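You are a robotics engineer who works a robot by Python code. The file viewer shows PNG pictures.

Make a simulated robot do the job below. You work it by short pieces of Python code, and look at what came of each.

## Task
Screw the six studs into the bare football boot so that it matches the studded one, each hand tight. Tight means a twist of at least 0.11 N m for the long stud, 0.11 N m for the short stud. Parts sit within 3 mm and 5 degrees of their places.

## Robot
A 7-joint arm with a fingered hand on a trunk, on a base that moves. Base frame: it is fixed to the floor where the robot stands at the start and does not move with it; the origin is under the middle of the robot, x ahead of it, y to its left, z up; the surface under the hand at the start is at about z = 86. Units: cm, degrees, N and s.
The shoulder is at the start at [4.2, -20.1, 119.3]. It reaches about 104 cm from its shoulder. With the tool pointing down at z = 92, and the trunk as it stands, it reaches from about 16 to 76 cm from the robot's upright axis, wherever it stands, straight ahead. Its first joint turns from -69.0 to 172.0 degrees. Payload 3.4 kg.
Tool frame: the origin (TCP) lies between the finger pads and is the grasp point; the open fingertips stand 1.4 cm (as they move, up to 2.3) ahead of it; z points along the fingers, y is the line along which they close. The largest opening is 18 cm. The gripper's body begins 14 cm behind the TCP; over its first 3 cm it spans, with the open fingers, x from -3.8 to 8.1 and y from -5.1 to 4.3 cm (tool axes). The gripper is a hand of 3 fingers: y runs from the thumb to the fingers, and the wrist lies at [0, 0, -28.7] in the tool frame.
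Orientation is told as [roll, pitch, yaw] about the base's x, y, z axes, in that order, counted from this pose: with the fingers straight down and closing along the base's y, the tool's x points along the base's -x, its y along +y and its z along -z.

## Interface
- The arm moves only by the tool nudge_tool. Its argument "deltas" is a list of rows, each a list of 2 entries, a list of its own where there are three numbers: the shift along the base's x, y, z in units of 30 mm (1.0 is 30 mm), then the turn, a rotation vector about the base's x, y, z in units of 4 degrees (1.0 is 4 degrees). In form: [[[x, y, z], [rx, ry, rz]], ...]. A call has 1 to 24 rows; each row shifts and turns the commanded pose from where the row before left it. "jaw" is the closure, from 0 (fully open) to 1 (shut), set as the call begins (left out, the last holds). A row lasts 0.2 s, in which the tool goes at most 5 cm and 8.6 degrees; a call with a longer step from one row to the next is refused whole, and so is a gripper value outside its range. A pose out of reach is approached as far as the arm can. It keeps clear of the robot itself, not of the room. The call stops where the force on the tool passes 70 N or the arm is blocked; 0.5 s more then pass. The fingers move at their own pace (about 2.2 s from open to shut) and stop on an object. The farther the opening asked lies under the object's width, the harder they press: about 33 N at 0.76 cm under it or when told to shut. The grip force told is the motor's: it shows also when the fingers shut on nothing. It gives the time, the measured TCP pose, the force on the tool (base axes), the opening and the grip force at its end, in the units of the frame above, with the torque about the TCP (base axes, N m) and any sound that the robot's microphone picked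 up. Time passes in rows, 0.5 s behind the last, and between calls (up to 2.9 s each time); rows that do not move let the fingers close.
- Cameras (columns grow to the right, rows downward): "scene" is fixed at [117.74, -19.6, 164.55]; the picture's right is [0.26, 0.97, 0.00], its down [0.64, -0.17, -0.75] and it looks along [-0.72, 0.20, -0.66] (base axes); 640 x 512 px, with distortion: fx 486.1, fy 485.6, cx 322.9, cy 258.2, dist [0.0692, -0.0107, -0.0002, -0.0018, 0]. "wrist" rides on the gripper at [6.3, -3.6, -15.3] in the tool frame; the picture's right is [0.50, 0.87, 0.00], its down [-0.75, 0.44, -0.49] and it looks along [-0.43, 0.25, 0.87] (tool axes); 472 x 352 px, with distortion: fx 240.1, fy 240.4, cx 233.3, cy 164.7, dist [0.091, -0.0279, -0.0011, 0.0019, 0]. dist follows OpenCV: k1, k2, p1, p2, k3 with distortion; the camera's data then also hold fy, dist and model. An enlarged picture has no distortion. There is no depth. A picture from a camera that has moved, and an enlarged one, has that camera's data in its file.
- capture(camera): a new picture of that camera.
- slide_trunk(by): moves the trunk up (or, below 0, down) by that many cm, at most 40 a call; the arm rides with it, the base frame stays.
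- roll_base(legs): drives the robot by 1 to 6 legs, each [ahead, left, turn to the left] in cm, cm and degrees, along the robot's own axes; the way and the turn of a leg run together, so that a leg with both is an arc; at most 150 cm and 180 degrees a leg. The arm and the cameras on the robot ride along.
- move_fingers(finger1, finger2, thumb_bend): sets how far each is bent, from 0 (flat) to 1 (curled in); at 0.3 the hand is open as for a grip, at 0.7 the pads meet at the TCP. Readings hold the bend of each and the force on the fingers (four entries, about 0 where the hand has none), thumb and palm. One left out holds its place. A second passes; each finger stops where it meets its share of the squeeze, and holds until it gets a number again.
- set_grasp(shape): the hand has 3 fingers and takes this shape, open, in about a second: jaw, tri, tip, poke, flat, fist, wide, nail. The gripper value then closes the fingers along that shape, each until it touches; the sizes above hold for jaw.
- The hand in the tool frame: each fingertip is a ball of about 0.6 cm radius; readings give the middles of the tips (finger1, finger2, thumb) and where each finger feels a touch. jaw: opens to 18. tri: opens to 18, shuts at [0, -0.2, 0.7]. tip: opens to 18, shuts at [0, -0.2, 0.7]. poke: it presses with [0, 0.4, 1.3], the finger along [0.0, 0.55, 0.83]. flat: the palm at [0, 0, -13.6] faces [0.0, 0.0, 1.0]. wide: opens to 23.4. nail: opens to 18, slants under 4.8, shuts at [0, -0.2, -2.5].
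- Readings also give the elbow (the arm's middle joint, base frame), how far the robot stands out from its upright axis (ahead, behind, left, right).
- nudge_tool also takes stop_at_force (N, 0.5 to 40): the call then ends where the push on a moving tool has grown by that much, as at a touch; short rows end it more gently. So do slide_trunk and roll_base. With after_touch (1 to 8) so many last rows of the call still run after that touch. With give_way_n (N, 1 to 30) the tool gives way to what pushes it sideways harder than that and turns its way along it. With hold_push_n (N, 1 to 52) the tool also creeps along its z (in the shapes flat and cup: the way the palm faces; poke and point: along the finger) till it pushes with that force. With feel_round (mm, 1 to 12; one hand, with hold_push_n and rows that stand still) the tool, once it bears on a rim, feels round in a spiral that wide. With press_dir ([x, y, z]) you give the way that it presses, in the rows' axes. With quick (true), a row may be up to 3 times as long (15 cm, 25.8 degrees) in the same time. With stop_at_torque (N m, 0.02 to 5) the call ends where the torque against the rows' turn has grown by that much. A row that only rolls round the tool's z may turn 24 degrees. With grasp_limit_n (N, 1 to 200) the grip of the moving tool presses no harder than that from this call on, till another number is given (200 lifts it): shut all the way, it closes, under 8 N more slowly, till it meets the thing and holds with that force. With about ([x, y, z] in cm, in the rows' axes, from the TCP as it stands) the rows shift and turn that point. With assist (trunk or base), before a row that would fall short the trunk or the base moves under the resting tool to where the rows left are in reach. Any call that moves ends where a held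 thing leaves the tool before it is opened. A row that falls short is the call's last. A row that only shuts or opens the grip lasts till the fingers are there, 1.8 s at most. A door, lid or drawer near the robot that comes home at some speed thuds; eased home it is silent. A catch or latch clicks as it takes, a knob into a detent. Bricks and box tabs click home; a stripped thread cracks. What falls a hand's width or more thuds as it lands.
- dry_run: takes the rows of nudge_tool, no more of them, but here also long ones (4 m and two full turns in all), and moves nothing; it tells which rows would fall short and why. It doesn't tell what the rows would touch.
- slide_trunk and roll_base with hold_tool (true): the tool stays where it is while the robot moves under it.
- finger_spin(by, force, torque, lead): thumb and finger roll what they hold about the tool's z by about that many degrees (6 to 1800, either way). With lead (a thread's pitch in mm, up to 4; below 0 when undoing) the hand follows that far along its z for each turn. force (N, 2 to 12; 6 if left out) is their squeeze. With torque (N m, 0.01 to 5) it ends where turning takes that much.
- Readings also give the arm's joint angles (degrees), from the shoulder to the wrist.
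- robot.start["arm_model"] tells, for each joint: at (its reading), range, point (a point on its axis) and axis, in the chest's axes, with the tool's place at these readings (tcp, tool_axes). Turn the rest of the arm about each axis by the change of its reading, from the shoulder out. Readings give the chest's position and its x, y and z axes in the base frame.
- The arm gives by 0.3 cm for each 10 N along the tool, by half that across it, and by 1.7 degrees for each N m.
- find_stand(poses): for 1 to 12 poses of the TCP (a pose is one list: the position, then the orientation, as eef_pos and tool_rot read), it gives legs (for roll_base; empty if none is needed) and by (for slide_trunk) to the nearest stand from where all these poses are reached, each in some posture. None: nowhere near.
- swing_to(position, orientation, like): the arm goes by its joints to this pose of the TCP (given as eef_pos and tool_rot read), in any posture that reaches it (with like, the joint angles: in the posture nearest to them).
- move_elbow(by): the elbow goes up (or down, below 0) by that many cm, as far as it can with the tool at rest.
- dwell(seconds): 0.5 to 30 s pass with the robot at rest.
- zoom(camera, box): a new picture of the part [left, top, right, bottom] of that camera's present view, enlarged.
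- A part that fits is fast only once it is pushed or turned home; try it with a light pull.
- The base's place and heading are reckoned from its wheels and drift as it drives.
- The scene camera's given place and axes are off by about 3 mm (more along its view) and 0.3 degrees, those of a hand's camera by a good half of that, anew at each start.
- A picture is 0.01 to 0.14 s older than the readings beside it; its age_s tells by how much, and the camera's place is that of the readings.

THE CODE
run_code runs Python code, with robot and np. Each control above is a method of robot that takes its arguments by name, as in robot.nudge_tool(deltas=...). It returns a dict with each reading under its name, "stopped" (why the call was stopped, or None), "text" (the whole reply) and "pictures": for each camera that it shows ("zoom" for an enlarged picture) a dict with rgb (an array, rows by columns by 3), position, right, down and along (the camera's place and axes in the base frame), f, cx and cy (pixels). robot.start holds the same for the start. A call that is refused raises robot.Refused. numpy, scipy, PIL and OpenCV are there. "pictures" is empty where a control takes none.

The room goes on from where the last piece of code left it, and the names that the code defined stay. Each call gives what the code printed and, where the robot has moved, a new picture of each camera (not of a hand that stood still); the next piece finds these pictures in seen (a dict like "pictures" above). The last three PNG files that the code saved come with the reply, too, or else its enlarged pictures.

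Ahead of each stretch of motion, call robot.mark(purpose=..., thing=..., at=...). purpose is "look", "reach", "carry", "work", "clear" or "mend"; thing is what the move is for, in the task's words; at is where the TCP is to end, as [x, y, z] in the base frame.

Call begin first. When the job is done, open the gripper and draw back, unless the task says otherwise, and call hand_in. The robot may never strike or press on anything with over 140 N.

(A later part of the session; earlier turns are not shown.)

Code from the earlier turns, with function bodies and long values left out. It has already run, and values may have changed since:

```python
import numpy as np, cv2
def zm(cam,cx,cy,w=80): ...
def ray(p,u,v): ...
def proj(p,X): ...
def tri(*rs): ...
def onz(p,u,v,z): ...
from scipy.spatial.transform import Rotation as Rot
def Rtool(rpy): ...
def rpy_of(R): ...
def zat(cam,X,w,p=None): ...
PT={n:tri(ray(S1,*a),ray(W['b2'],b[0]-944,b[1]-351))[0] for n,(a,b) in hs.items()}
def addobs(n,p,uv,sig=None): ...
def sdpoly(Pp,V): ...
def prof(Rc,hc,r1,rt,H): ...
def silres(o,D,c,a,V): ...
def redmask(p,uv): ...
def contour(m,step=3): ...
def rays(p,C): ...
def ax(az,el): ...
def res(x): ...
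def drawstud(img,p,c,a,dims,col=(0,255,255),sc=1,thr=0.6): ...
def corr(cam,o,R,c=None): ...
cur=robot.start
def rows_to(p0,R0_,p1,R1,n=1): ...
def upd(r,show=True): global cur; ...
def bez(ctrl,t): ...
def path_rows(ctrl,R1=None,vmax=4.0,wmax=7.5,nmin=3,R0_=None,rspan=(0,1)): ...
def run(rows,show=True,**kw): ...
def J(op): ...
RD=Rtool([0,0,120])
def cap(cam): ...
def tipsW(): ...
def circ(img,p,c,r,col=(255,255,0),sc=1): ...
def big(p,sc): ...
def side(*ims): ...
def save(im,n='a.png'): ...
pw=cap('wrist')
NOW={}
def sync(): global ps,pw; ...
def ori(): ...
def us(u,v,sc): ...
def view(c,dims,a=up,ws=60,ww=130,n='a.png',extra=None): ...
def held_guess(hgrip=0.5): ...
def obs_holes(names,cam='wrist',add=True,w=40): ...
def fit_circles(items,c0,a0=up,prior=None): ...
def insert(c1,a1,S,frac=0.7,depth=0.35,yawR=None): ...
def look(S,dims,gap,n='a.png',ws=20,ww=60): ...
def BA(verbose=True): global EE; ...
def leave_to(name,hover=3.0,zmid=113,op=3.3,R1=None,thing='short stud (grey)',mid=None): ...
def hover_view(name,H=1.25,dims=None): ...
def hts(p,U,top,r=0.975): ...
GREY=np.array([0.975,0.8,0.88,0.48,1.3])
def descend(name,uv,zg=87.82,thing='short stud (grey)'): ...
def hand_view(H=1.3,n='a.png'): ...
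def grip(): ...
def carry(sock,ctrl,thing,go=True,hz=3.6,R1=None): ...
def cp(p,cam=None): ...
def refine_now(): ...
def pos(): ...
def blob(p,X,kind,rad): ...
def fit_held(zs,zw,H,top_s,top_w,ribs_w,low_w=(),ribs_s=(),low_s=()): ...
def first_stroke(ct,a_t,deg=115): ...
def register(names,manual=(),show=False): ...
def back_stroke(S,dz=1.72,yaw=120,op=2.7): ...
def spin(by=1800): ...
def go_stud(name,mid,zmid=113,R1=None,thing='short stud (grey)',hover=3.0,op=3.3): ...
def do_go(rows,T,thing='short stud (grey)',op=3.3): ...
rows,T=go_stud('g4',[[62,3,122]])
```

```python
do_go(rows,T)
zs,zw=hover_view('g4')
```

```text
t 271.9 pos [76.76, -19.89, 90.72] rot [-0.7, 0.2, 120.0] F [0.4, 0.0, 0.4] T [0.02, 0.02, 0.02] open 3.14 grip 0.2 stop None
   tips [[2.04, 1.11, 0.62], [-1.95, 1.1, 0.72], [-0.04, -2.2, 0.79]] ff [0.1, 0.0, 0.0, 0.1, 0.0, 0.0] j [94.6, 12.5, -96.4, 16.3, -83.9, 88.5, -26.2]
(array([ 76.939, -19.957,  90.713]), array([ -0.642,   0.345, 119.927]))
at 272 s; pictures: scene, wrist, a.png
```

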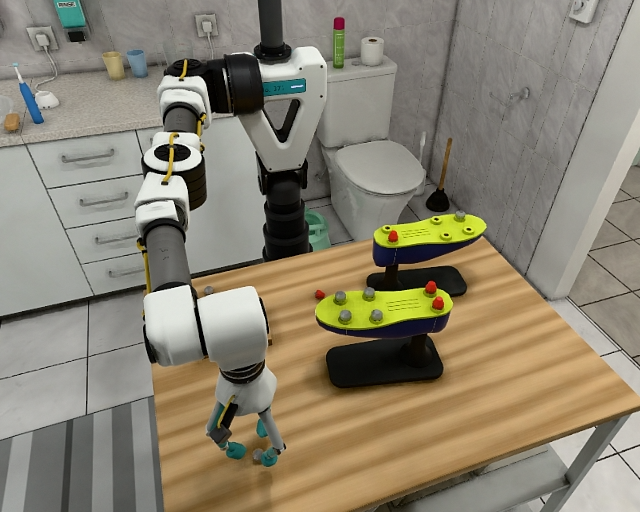

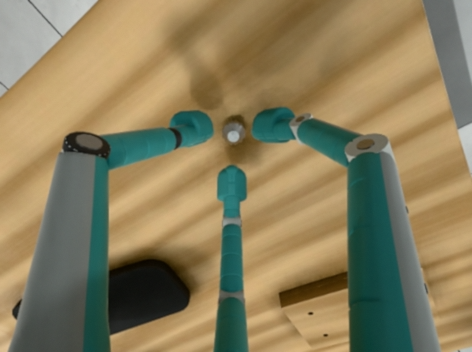

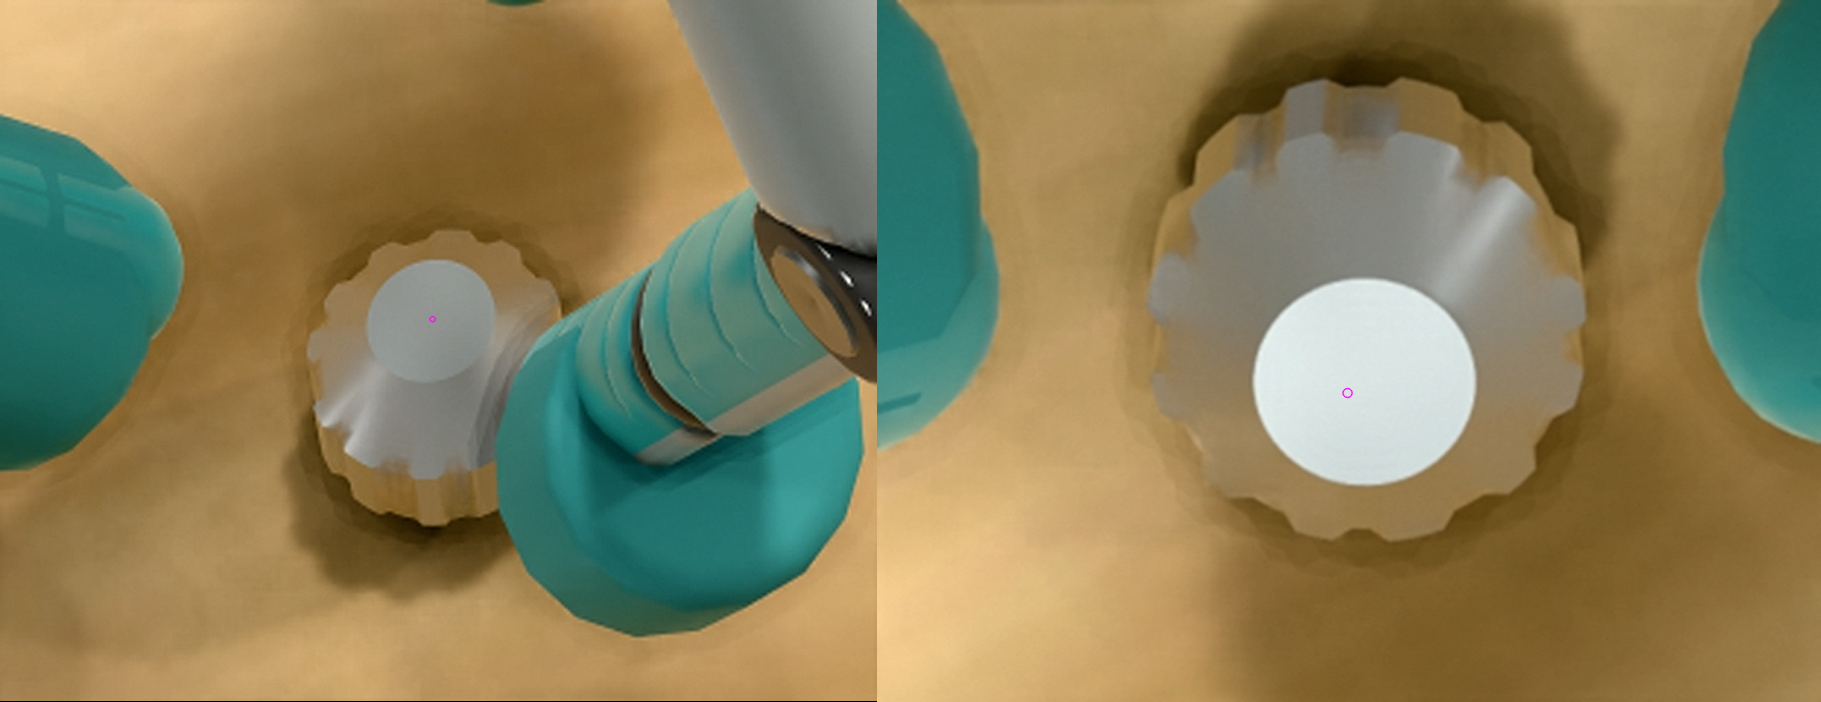

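```python
def descend(name,uv,zg=87.80,thing='short stud (grey)',k=0.55):
    tp=onz(cp(zw),*us(uv[0]-877,uv[1],2),PT[name][2]+(NOW['p'][2]-pos()[2]))
    d=tp-NOW['p']; tgt=pos()+[k*d[0],k*d[1],0]; tgt[2]=zg
    print('offset',d)
    robot.mark(purpose='reach',thing=thing,at=list(map(float,tgt)))
    R1=Rot.from_rotvec(0.25*Rot.from_matrix(RD@ori().T).as_rotvec()).as_matrix()@ori()
    rows,pts=path_rows([tgt+[0,0,1.5],tgt],R1,vmax=1.0)
    run(rows,stop_at_force=4); print(sync(),tgt)
descend('g4',(1364.5,381.5))
zs,zw=hand_view()
```

```text
offset [-0.131  0.076 -2.953]
t 274.6 pos [76.75, -19.79, 88.03] rot [-0.7, 0.2, 120.0] F [-0.4, -0.4, -0.1] T [0.01, 0.02, 0.01] open 3.14 grip 0.1 stop None
   tips [[2.04, 1.11, 0.62], [-1.95, 1.1, 0.72], [-0.04, -2.2, 0.79]] ff [0.0, 0.1, 0.0, 0.0, 0.0, 0.0] j [92.4, 13.0, -96.4, 17.4, -84.1, 86.2, -25.6]
(array([ 76.759, -19.818,  87.785]), array([ -0.701,   0.203, 119.85 ])) [ 76.777 -19.881  87.8  ]
at 275 s; pictures: scene, wrist, a.png
```

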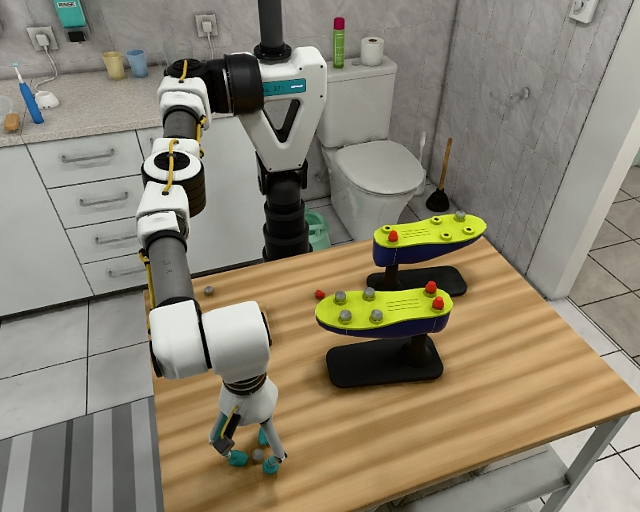

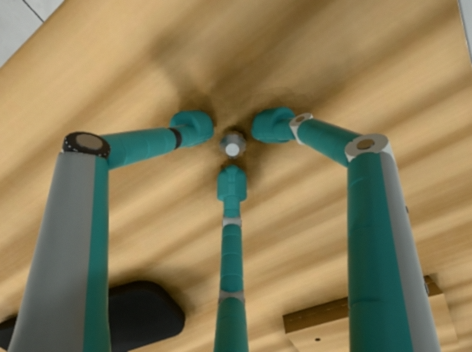

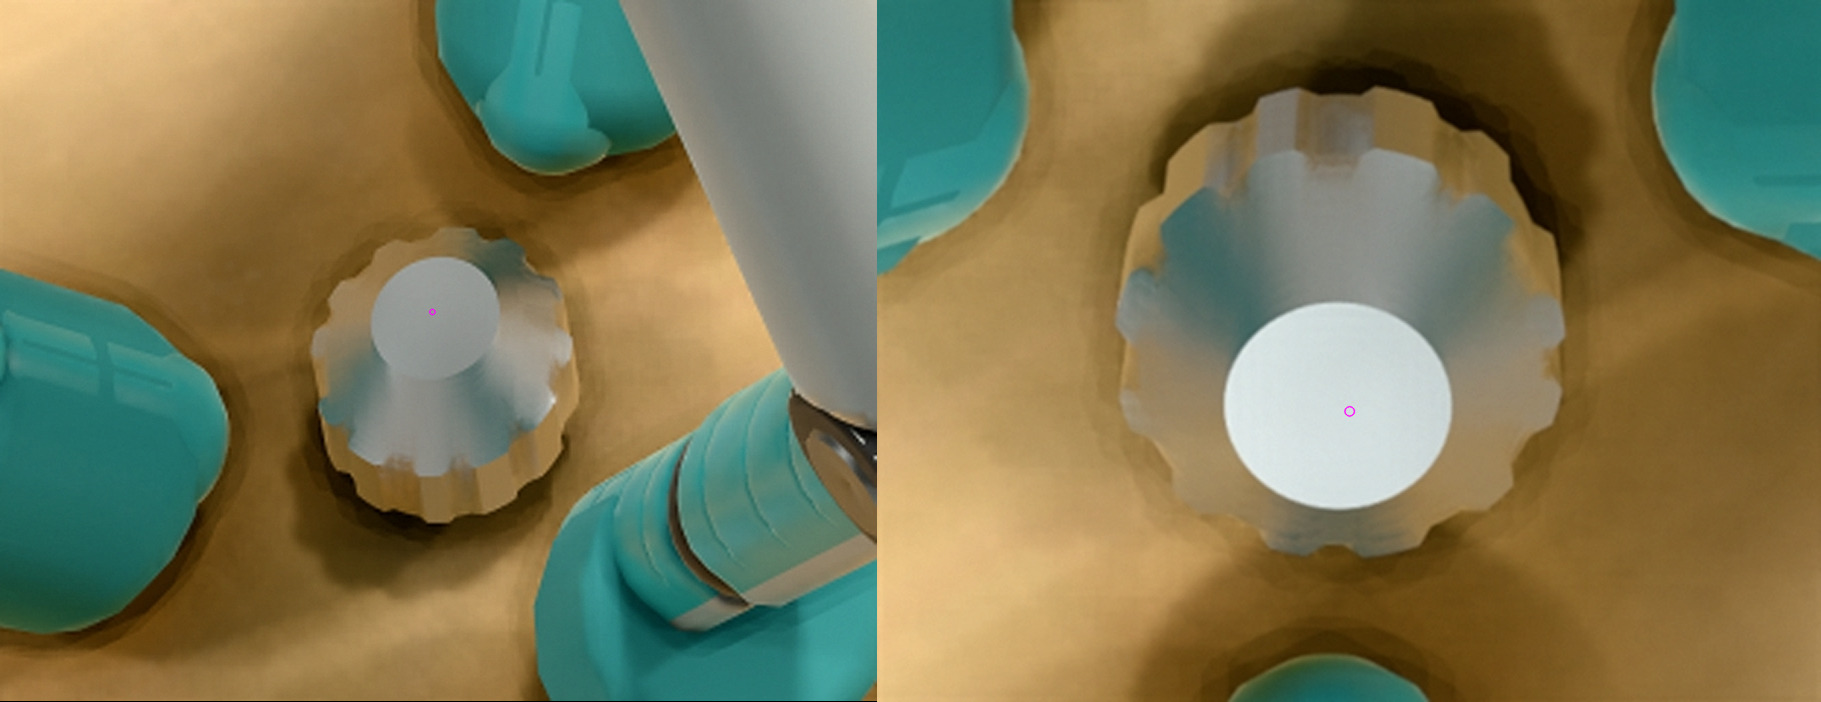

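```python
if grip():
    carry('f4',[pos()+[0,0,22],[74,-17,122],[58,12,117]],'short stud (grey) to toe socket')
    register(['f2','h1'] if False else ['f2'],show=True)
    zs,zw=hand_view()
```

```text
t 275.9 pos [76.75, -19.78, 87.99] rot [-0.7, 0.2, 120.0] F [0.1, -0.3, -0.6] T [-0.01, 0.01, 0.02] open 1.49 grip 7.1 stop None
   tips [[1.12, 0.71, 0.77], [-1.34, 0.76, 0.7], [-0.08, -1.13, 0.67]] ff [6.1, 6.0, 0.0, 0.0, 6.6, 0.0] j [92.4, 12.9, -96.4, 17.3, -84.1, 86.2, -25.6]
[[0.78, 0.7, 0.71], [-0.97, 0.59, 0.68], [-0.01, -0.63, 0.71]]
22 [[76.8, -19.8, 88.0], [76.7, -19.8, 90.7], [76.4, -19.3, 98.3], [74.9, -17.1, 106.0], [71.9, -12.2, 111.8], [68.1, -5.6, 114.8], [64.1, 1.5, 115.9], [60.1, 8.7, 115.7], [56.1, 15.9, 114.7], [52.3, 22.9, 112.8], [49.2, 28.7, 109.2], [48.7, 29.6, 106.7]]
t 281.5 pos [48.59, 29.44, 106.59] rot [0.6, -0.4, 120.3] F [-0.4, 1.0, -0.2] T [0.01, -0.04, 0.0] open 1.5 grip 7.2 stop None
   tips [[1.12, 0.71, 0.77], [-1.28, 0.79, 0.66], [0.02, -1.14, 0.63]] ff [6.2, 6.3, 0.0, 0.0, 6.3, 0.0] j [111.5, -20.7, -91.2, 41.3, -72.8, 97.7, 32.7]
(array([ 48.873,  29.385, 106.637]), array([  0.503,  -0.402, 120.272])) [[0.84, 0.53, 0.68], [-1.0, 0.56, 0.62], [0.03, -0.84, 0.71]]
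f2 [235.906 164.492] [237.17  174.663] [0.973 1.092]
reg res [ 0.   0.1  0.1  0.2 -0.  -0.8  0.3  0.2]
refined [ 48.809  29.406 106.654] [  0.513  -0.413 120.27 ] e [ 0.005  0.014 -0.002] [-0.061  0.02   0.015]
at 281 s; pictures: scene, wrist, b.png, a.png
```

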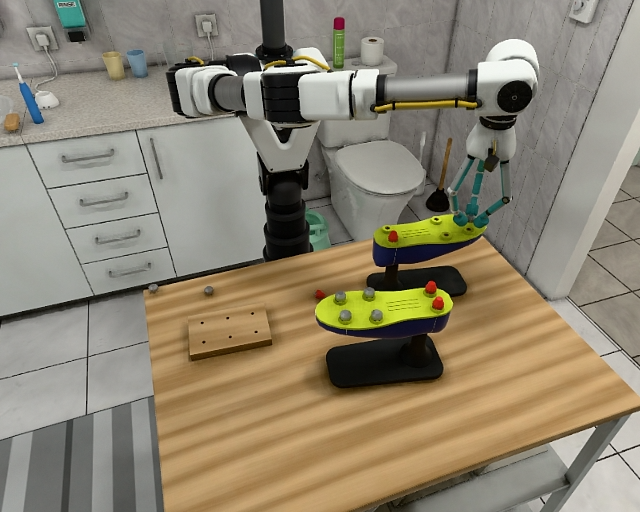

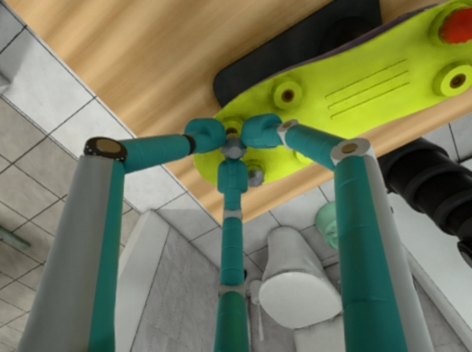

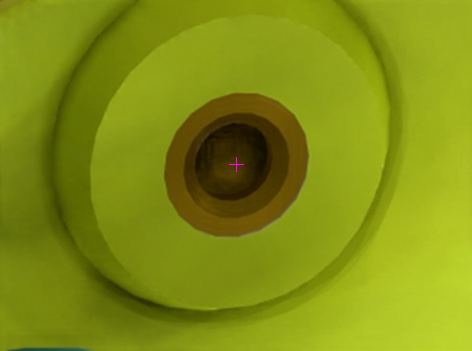

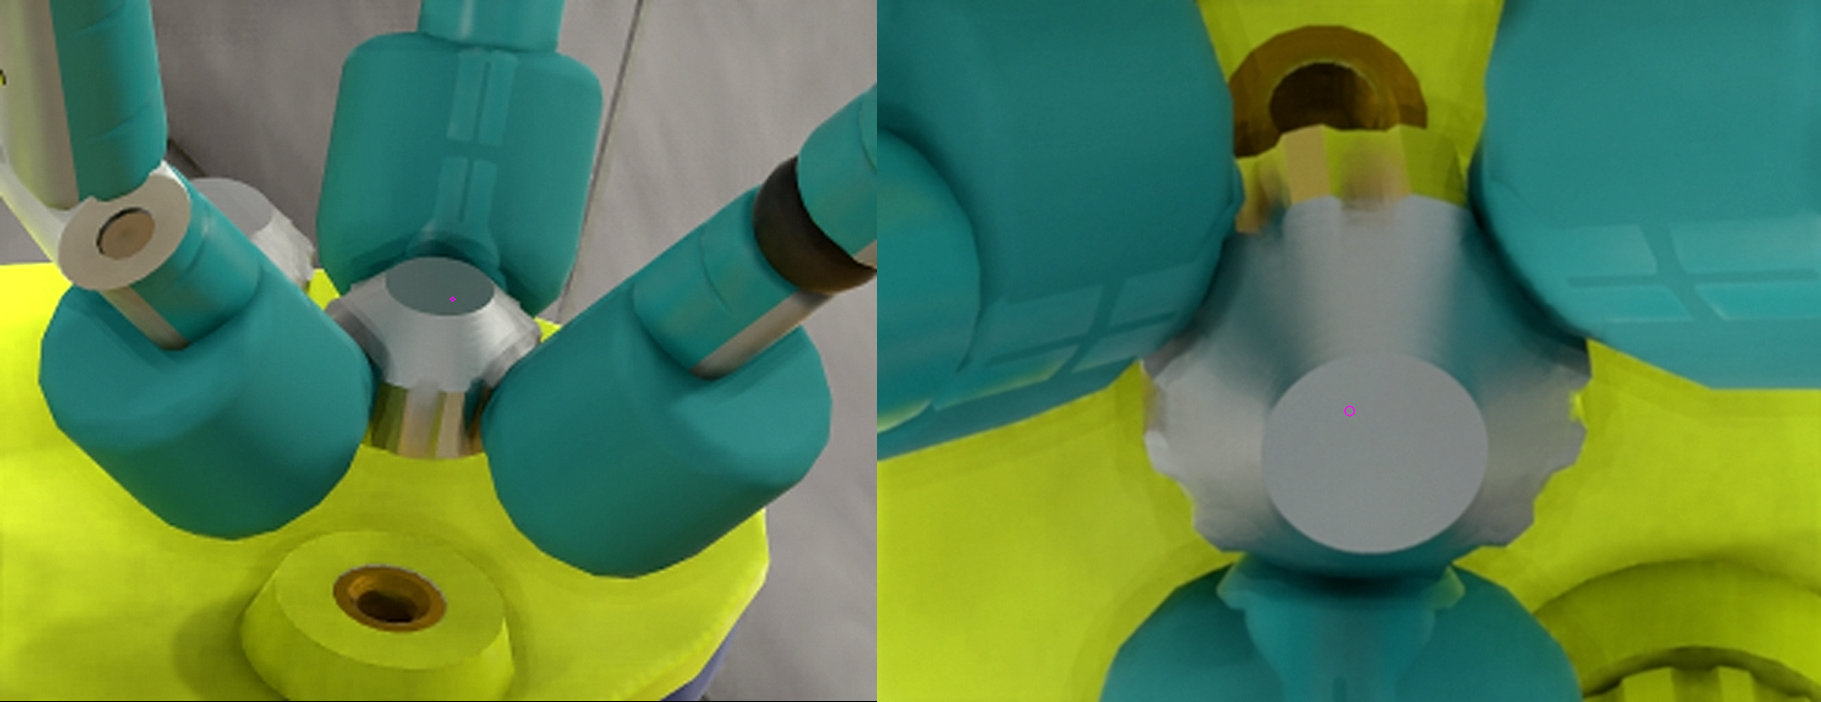

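```python
register(['f2','h1'],manual=[('f4',zw,np.array(us(1325-877,119,2)))],show=True)
c1,a1=fit_held(zs,zw,1.3,(440,286),(1375,453),[(1290,205),(1335,197),(1412,195),(1465,207),(1145,440),(1160,468),(1195,527),(1225,548),(1505,546),(1533,525),(1578,460),(1586,430),(1590,375)],[(1285,133),(1320,125),(1400,125)],[(385,385),(405,390),(445,392),(465,391)],[(405,455),(438,458),(460,457)])
```

```text
f2 [235.89  164.516] [237.17  174.663] [0.974 1.092]
h1 [312.639 166.487] [308.337 177.375] [0.831 1.285]
reg res [ 0.6 -0.3 -0.2 -0.1 -0.3  0.6  0.4  0.1  0.1 -0.9  0.2 -0. ]
refined [ 48.8    29.41  106.637] [  0.493  -0.432 120.28 ] e [0.031 0.006 0.007] [-0.071  0.018 -0.002]
c [ 48.626  29.471 105.294] a [-0.048 -0.042  0.998] tilt 3.673776479625467 res 0.007613963172089102 in tool [-0.131  0.108  1.345]
at 281 s; pictures: b.png, a.png
```

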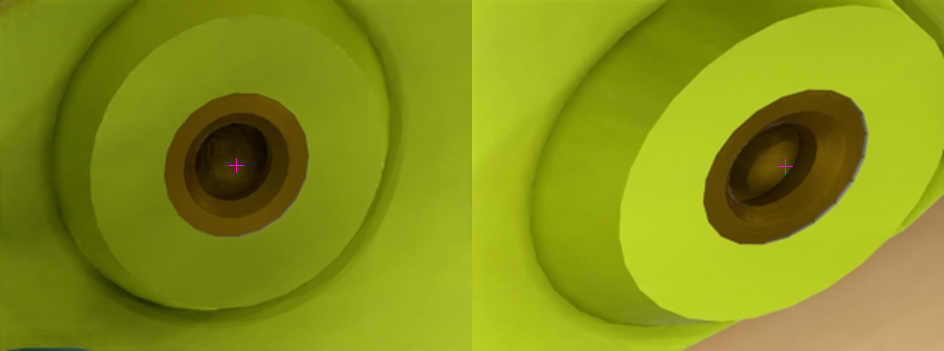

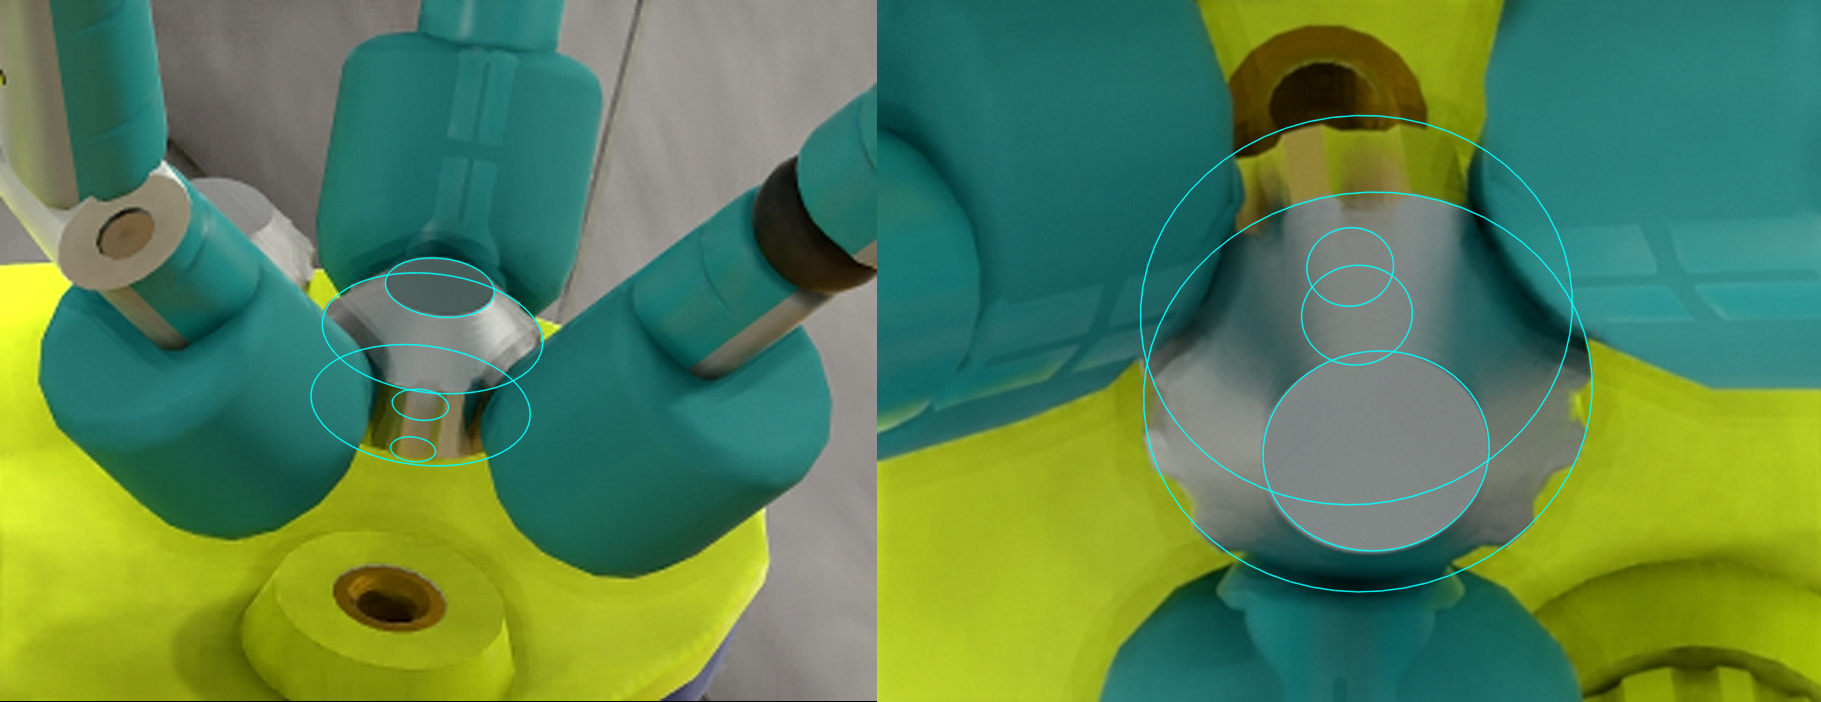

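```python
a_t=ori().T@a1
ct=insert(c1,a1,PT['f4'],frac=0.85)
register(['f2','h1'])
print('tip rel',pos()+ori()@ct-PT['f4'])
zs,zw=look(PT['f4'],GREY,0.35)
```

```text
t 285.1 pos [48.83, 29.46, 104.5] rot [3.6, 0.3, 120.3] F [-0.1, 1.9, 1.0] T [0.01, -0.01, 0.0] open 1.5 grip 7.2 stop stopped in row 15: the force on the tool changed by as much as was asked; the commanded pose now lies on the row's line, as far along as the tool got
   tips [[1.12, 0.71, 0.77], [-1.28, 0.79, 0.66], [0.02, -1.14, 0.63]] ff [6.4, 6.6, 0.0, 0.0, 7.6, 0.1] j [112.6, -23.8, -96.5, 35.5, -67.4, 98.9, 29.3]
tip rel socket [-0.066 -0.021 -0.294] rot [  3.576   0.221 120.271] [[0.8, 0.42, 0.71], [-0.96, 0.5, 0.6], [0.01, -0.8, 0.62]]
f2 [223.926 185.5  ] [236.911 174.191] [0.942 1.093]
h1 [428.481 204.494] [465.934 181.664] [0.669 1.076]
reg res [-0.1  0.6  0.2 -0.7 -0.2 -0.1  3.5  1.1 -0.7  1.9]
refined [ 49.02   29.564 104.925] [  3.577   0.235 120.514] e [-0.013 -0.006  0.243] [ 0.086 -0.055  0.155]
tip rel [ 0.066 -0.015 -0.005]
at 285 s; pictures: scene, wrist, a.png
```

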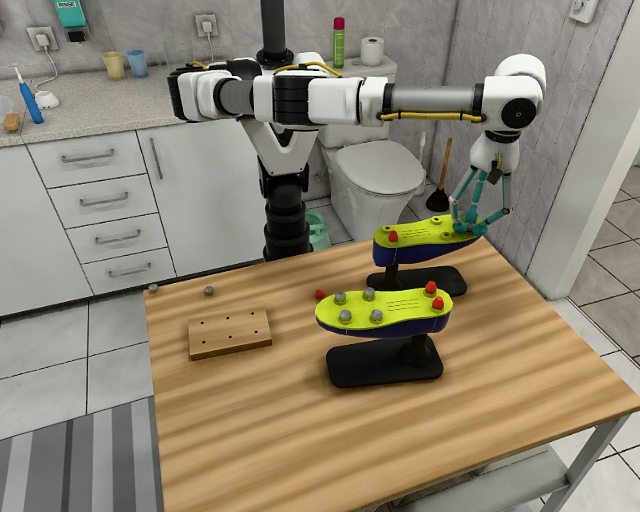

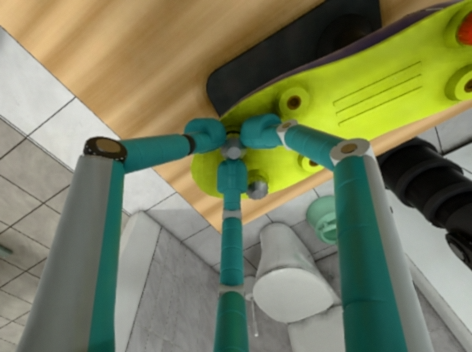

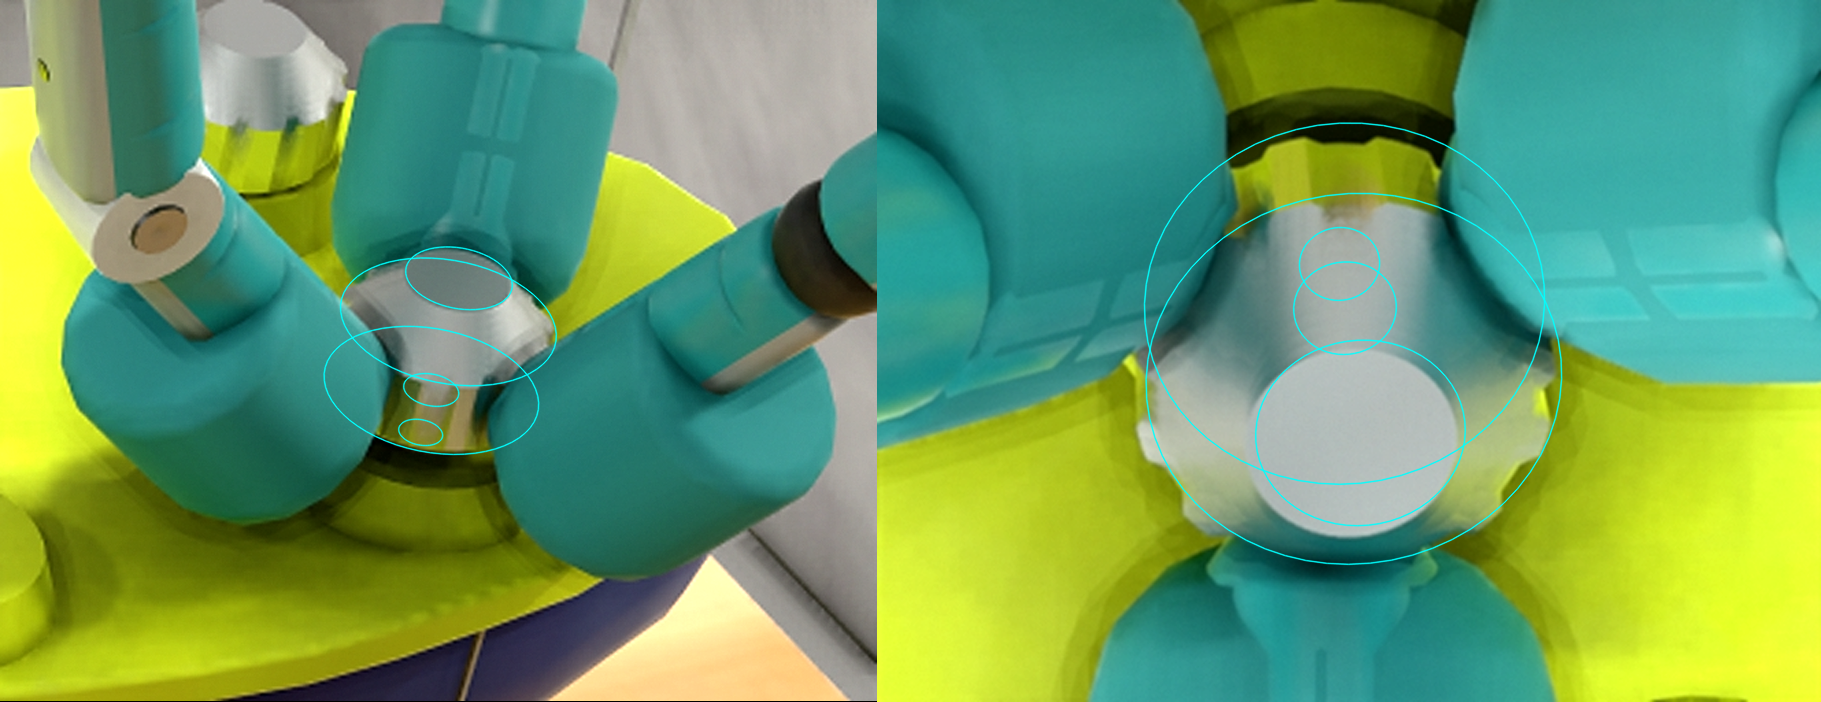

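```python
register(['f2'])
robot.mark(purpose='work',thing='screw in the short stud (grey)',at=list(map(float,PT['f4']+[0,0,1.35])))
r=first_stroke(ct,a_t,120); print(cur.get('touch')); print(sync())
zs,zw=look(PT['f4'],GREY,0.33)
for n in ('f1','f2','h1'): print(n,proj(cp(pw),PT[n])[0])
```

```text
f2 [223.947 185.556] [236.911 174.191] [0.941 1.093]
reg res [ 0.1 -0.1 -0.2 -0.1  0.1  0.3 -1.2 -0. ]
refined [ 48.97   29.55  104.768] [  3.579   0.236 120.278] e [-0.014 -0.005  0.006] [ 0.024 -0.098 -0.002]
t 288.8 pos [48.38, 29.35, 104.51] rot [4.2, 0.2, 0.2] F [1.4, 0.1, 1.8] T [0.01, -0.05, 0.05] open 1.43 grip 7.1 stop None
   tips [[1.06, 0.58, 0.8], [-1.38, 0.85, 0.7], [0.02, -1.14, 0.63]] ff [6.9, 6.4, 0.1, 0.0, 6.8, 0.0] j [116.3, -16.0, -101.2, 50.7, -60.7, 87.0, 154.5]
[[0.85, 0.51, 0.71], [-1.08, 0.48, 0.7], [0.01, -0.8, 0.6]]
(array([ 48.679,  29.355, 104.634]), array([4.175, 0.092, 0.201]))
f1 [205.5    42.141]
f2 [166.29  115.298]
h1 [-18.392 -96.883]
at 289 s; pictures: scene, wrist, a.png
```

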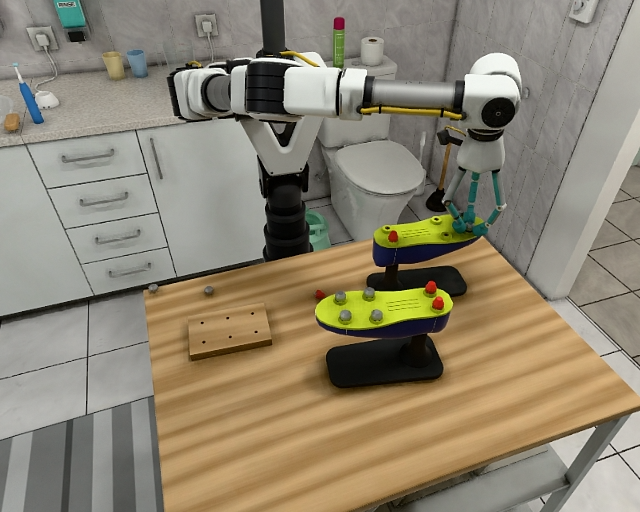

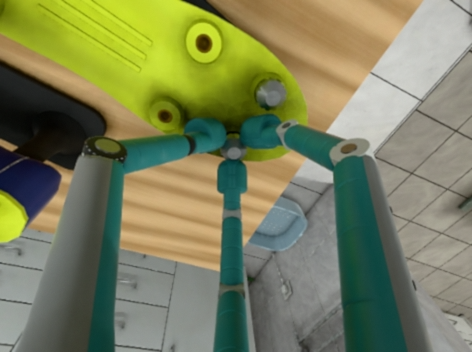

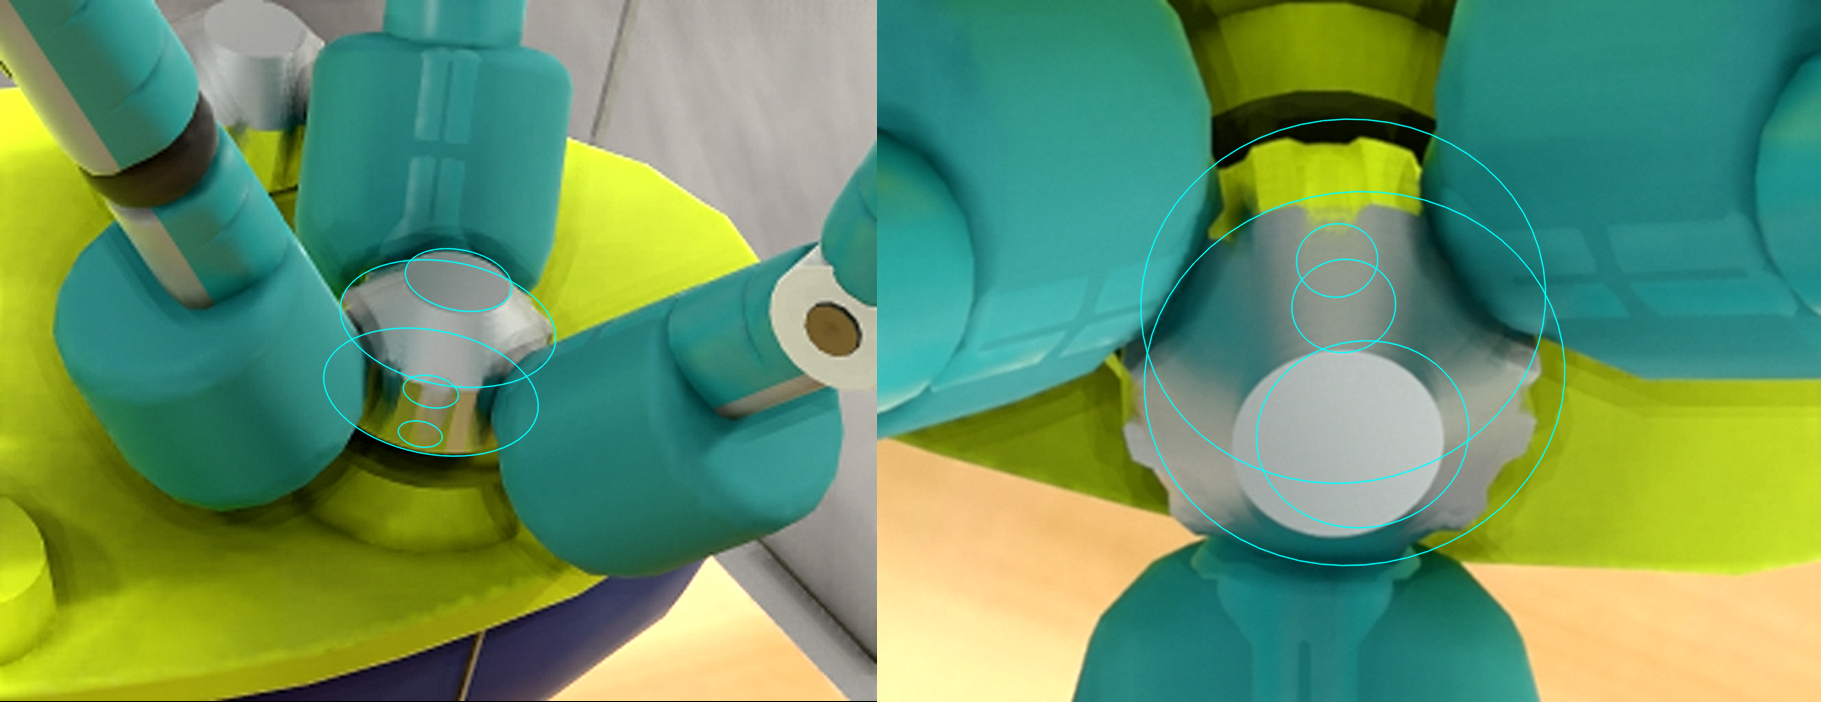

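```python
def spin(by=1800,force=11):
    r=upd(robot.finger_spin(by=by,force=force,torque=0.16,lead=0.8))
    print([l for l in r['text'].split('\n') if any(k in l for k in('rolled','strokes','stopped','sound','heard'))]); print(sync())
register(['f1'])
back_stroke(PT['f4'])
register(['f2'])
zs,zw=look(PT['f4'],GREY,0.33,n='b.png')
d=pos()-PT['f4']; print(d)
if np.hypot(d[0],d[1])<0.16 and 1.55<d[2]<1.85:
    spin()
    zs,zw=look(PT['f4'],GREY,0.0)
```

```text
f1 [218.144 188.208] [236.431 174.215] [1.018 1.141]
reg res [ 0.1 -0.   0.1  0.2  0.  -1.4  0.7 -0.1]
refined [ 48.566  29.411 104.627] [4.185 0.107 0.202] e [0.01  0.015 0.001] [-0.109  0.054 -0.006]
t 293.9 pos [48.68, 29.42, 104.84] rot [-0.5, 0.1, 119.9] F [-0.6, 0.0, 1.3] T [0.03, 0.01, 0.01] open 2.67 grip 0.1 stop None
   tips [[1.64, 0.99, 0.77], [-1.65, 1.01, 0.74], [-0.03, -2.04, 0.74]] ff [0.0, 0.1, 0.1, 0.0, 0.1, 0.0] j [113.0, -20.0, -94.4, 44.2, -70.2, 94.9, 34.5]
(array([ 48.781,  29.46 , 104.844]), array([ -0.423,   0.179, 119.858]))
f2 [237.324 171.652] [237.181 174.652] [0.969 1.095]
reg res [ 0.   0.   0.   0.1 -0.  -0.2  0.1  0.1]
refined [ 48.765  29.469 104.849] [ -0.421   0.175 119.857] e [ 0.002  0.004 -0.001] [-0.015  0.008  0.004]
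[ 0.037 -0.123  1.756]
t 355.5 pos [48.55, 29.47, 104.45] rot [0.0, -0.5, -1.1] F [0.5, -0.1, -0.6] T [0.0, -0.02, -0.02] open 2.26 grip 0.1 stop None
   tips [[1.61, 0.91, 0.78], [-1.58, 0.94, 0.76], [-0.04, -1.82, 0.85]] ff [0.0, 0.0, 0.0, 0.0, 0.0, 0.0] j [113.7, -19.9, -96.4, 44.9, -68.3, 93.6, 155.7]
['fingers rolled: 1020.0', 'strokes: 7']
(array([ 48.868,  29.555, 104.623]), array([ 0.119, -0.589, -1.298]))
at 356 s; pictures: scene, wrist, b.png, a.png
```

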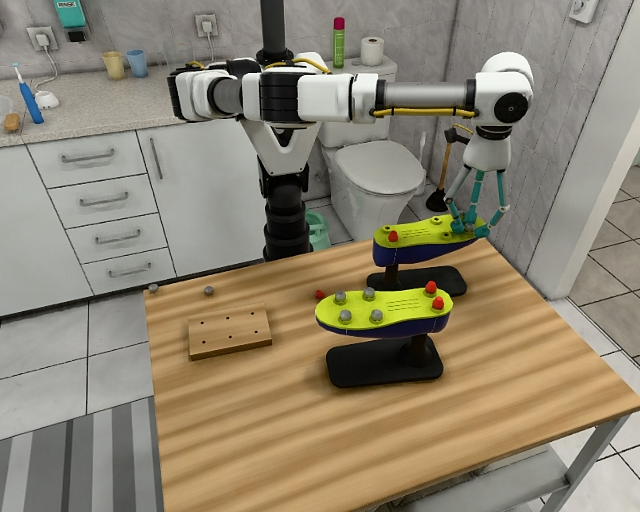

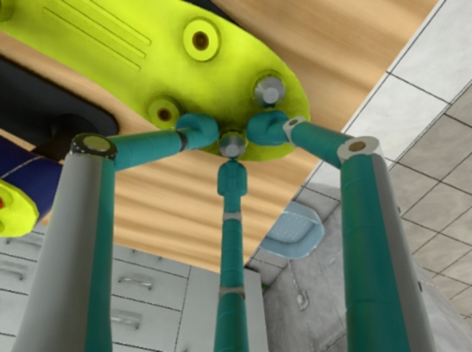

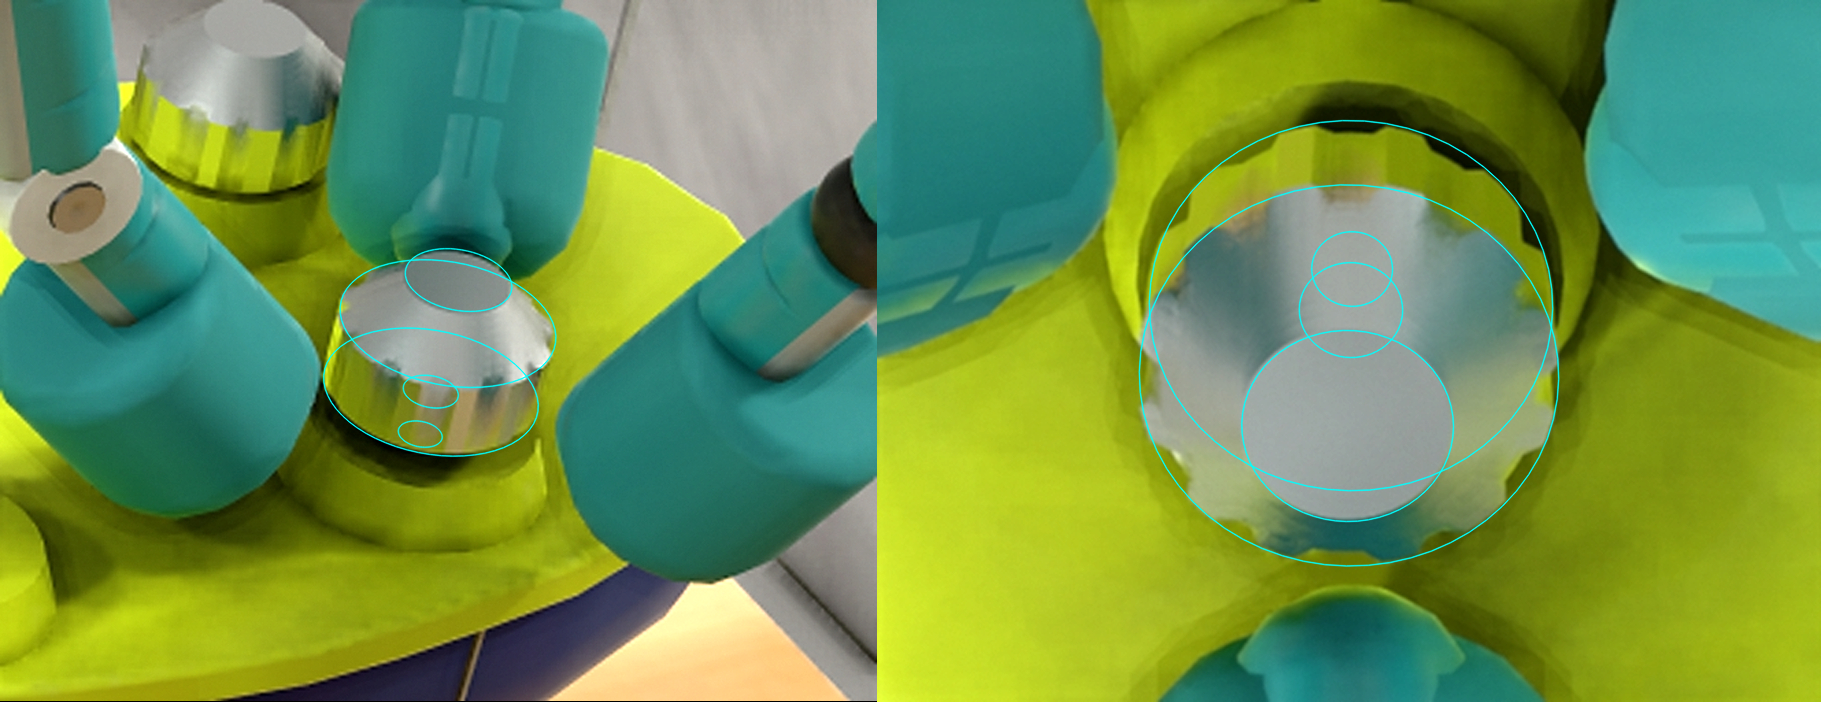

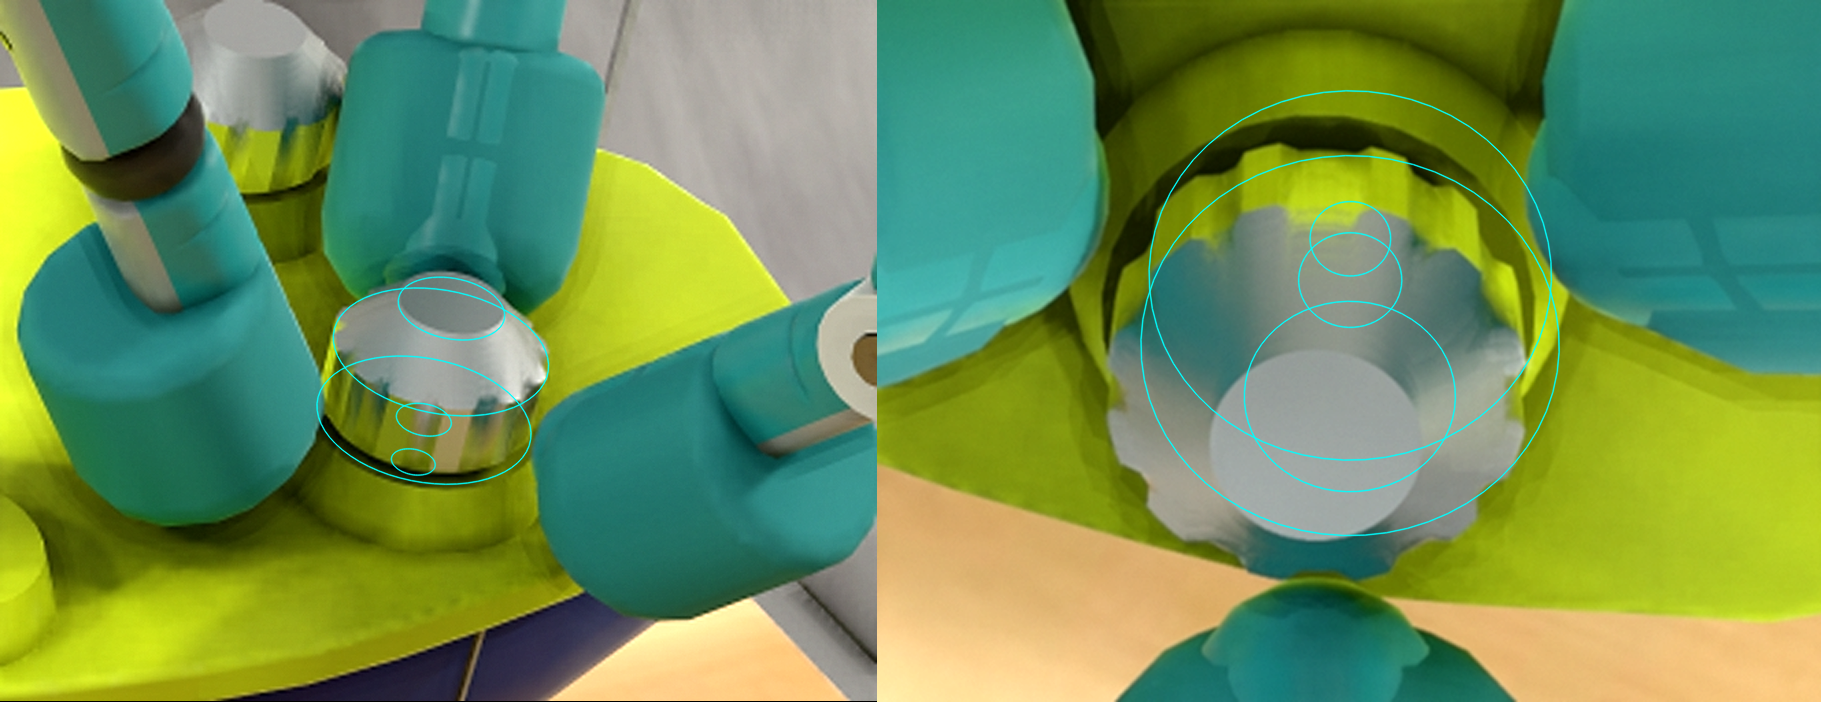

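```python
spin(900)
zs,zw=look(PT['f4'],GREY,0.0)
rows,T=go_stud('g2',[[42,0,120]],zmid=106)
```

```text
t 409.4 pos [48.24, 29.75, 104.07] rot [-0.1, 0.4, 124.9] F [-0.1, 0.1, -0.9] T [0.07, -0.02, 0.02] open 2.39 grip 0.0 stop the twist at the wrist rose to the torque asked for
   tips [[1.95, -0.15, 0.58], [0.48, 1.03, 0.29], [-0.09, -1.61, 0.48]] ff [0.3, 0.1, 0.1, 0.0, 1.0, 0.1] j [110.3, -20.4, -89.8, 44.5, -75.9, 97.1, 30.8]
['fingers rolled: 399.0', 'strokes: 6', 'stopped: the twist at the wrist rose to the torque asked for']
(array([ 48.262,  29.723, 104.181]), array([ -0.009,   0.539, 124.825]))
19 [[48.3, 29.7, 104.1], [48.2, 29.7, 104.9], [48.1, 29.0, 107.0], [47.6, 26.5, 109.7], [46.7, 22.7, 111.8], [45.8, 18.4, 113.1], [44.8, 14.1, 113.8], [43.9, 9.7, 114.0], [42.9, 5.3, 113.9], [41.9, 1.0, 113.4], [40.9, -3.3, 112.5], [39.9, -7.5, 111.3], [39.0, -11.6, 109.6], [38.1, -15.5, 107.5], [37.3, -19.0, 104.8], [36.6, -21.9, 101.5], [36.1, -23.8, 97.5], [36.0, -24.5, 93.8], [35.9, -24.6, 91.5], [35.9, -24.6, 90.8]]
every row is in reach
fingertips at the last pose, as now bent (base frame): [[36.9, -26.2, 90.2], [35.1, -25.5, 90.5], [37.3, -23.7, 90.3]]
at 409 s; pictures: scene, wrist, a.png
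```

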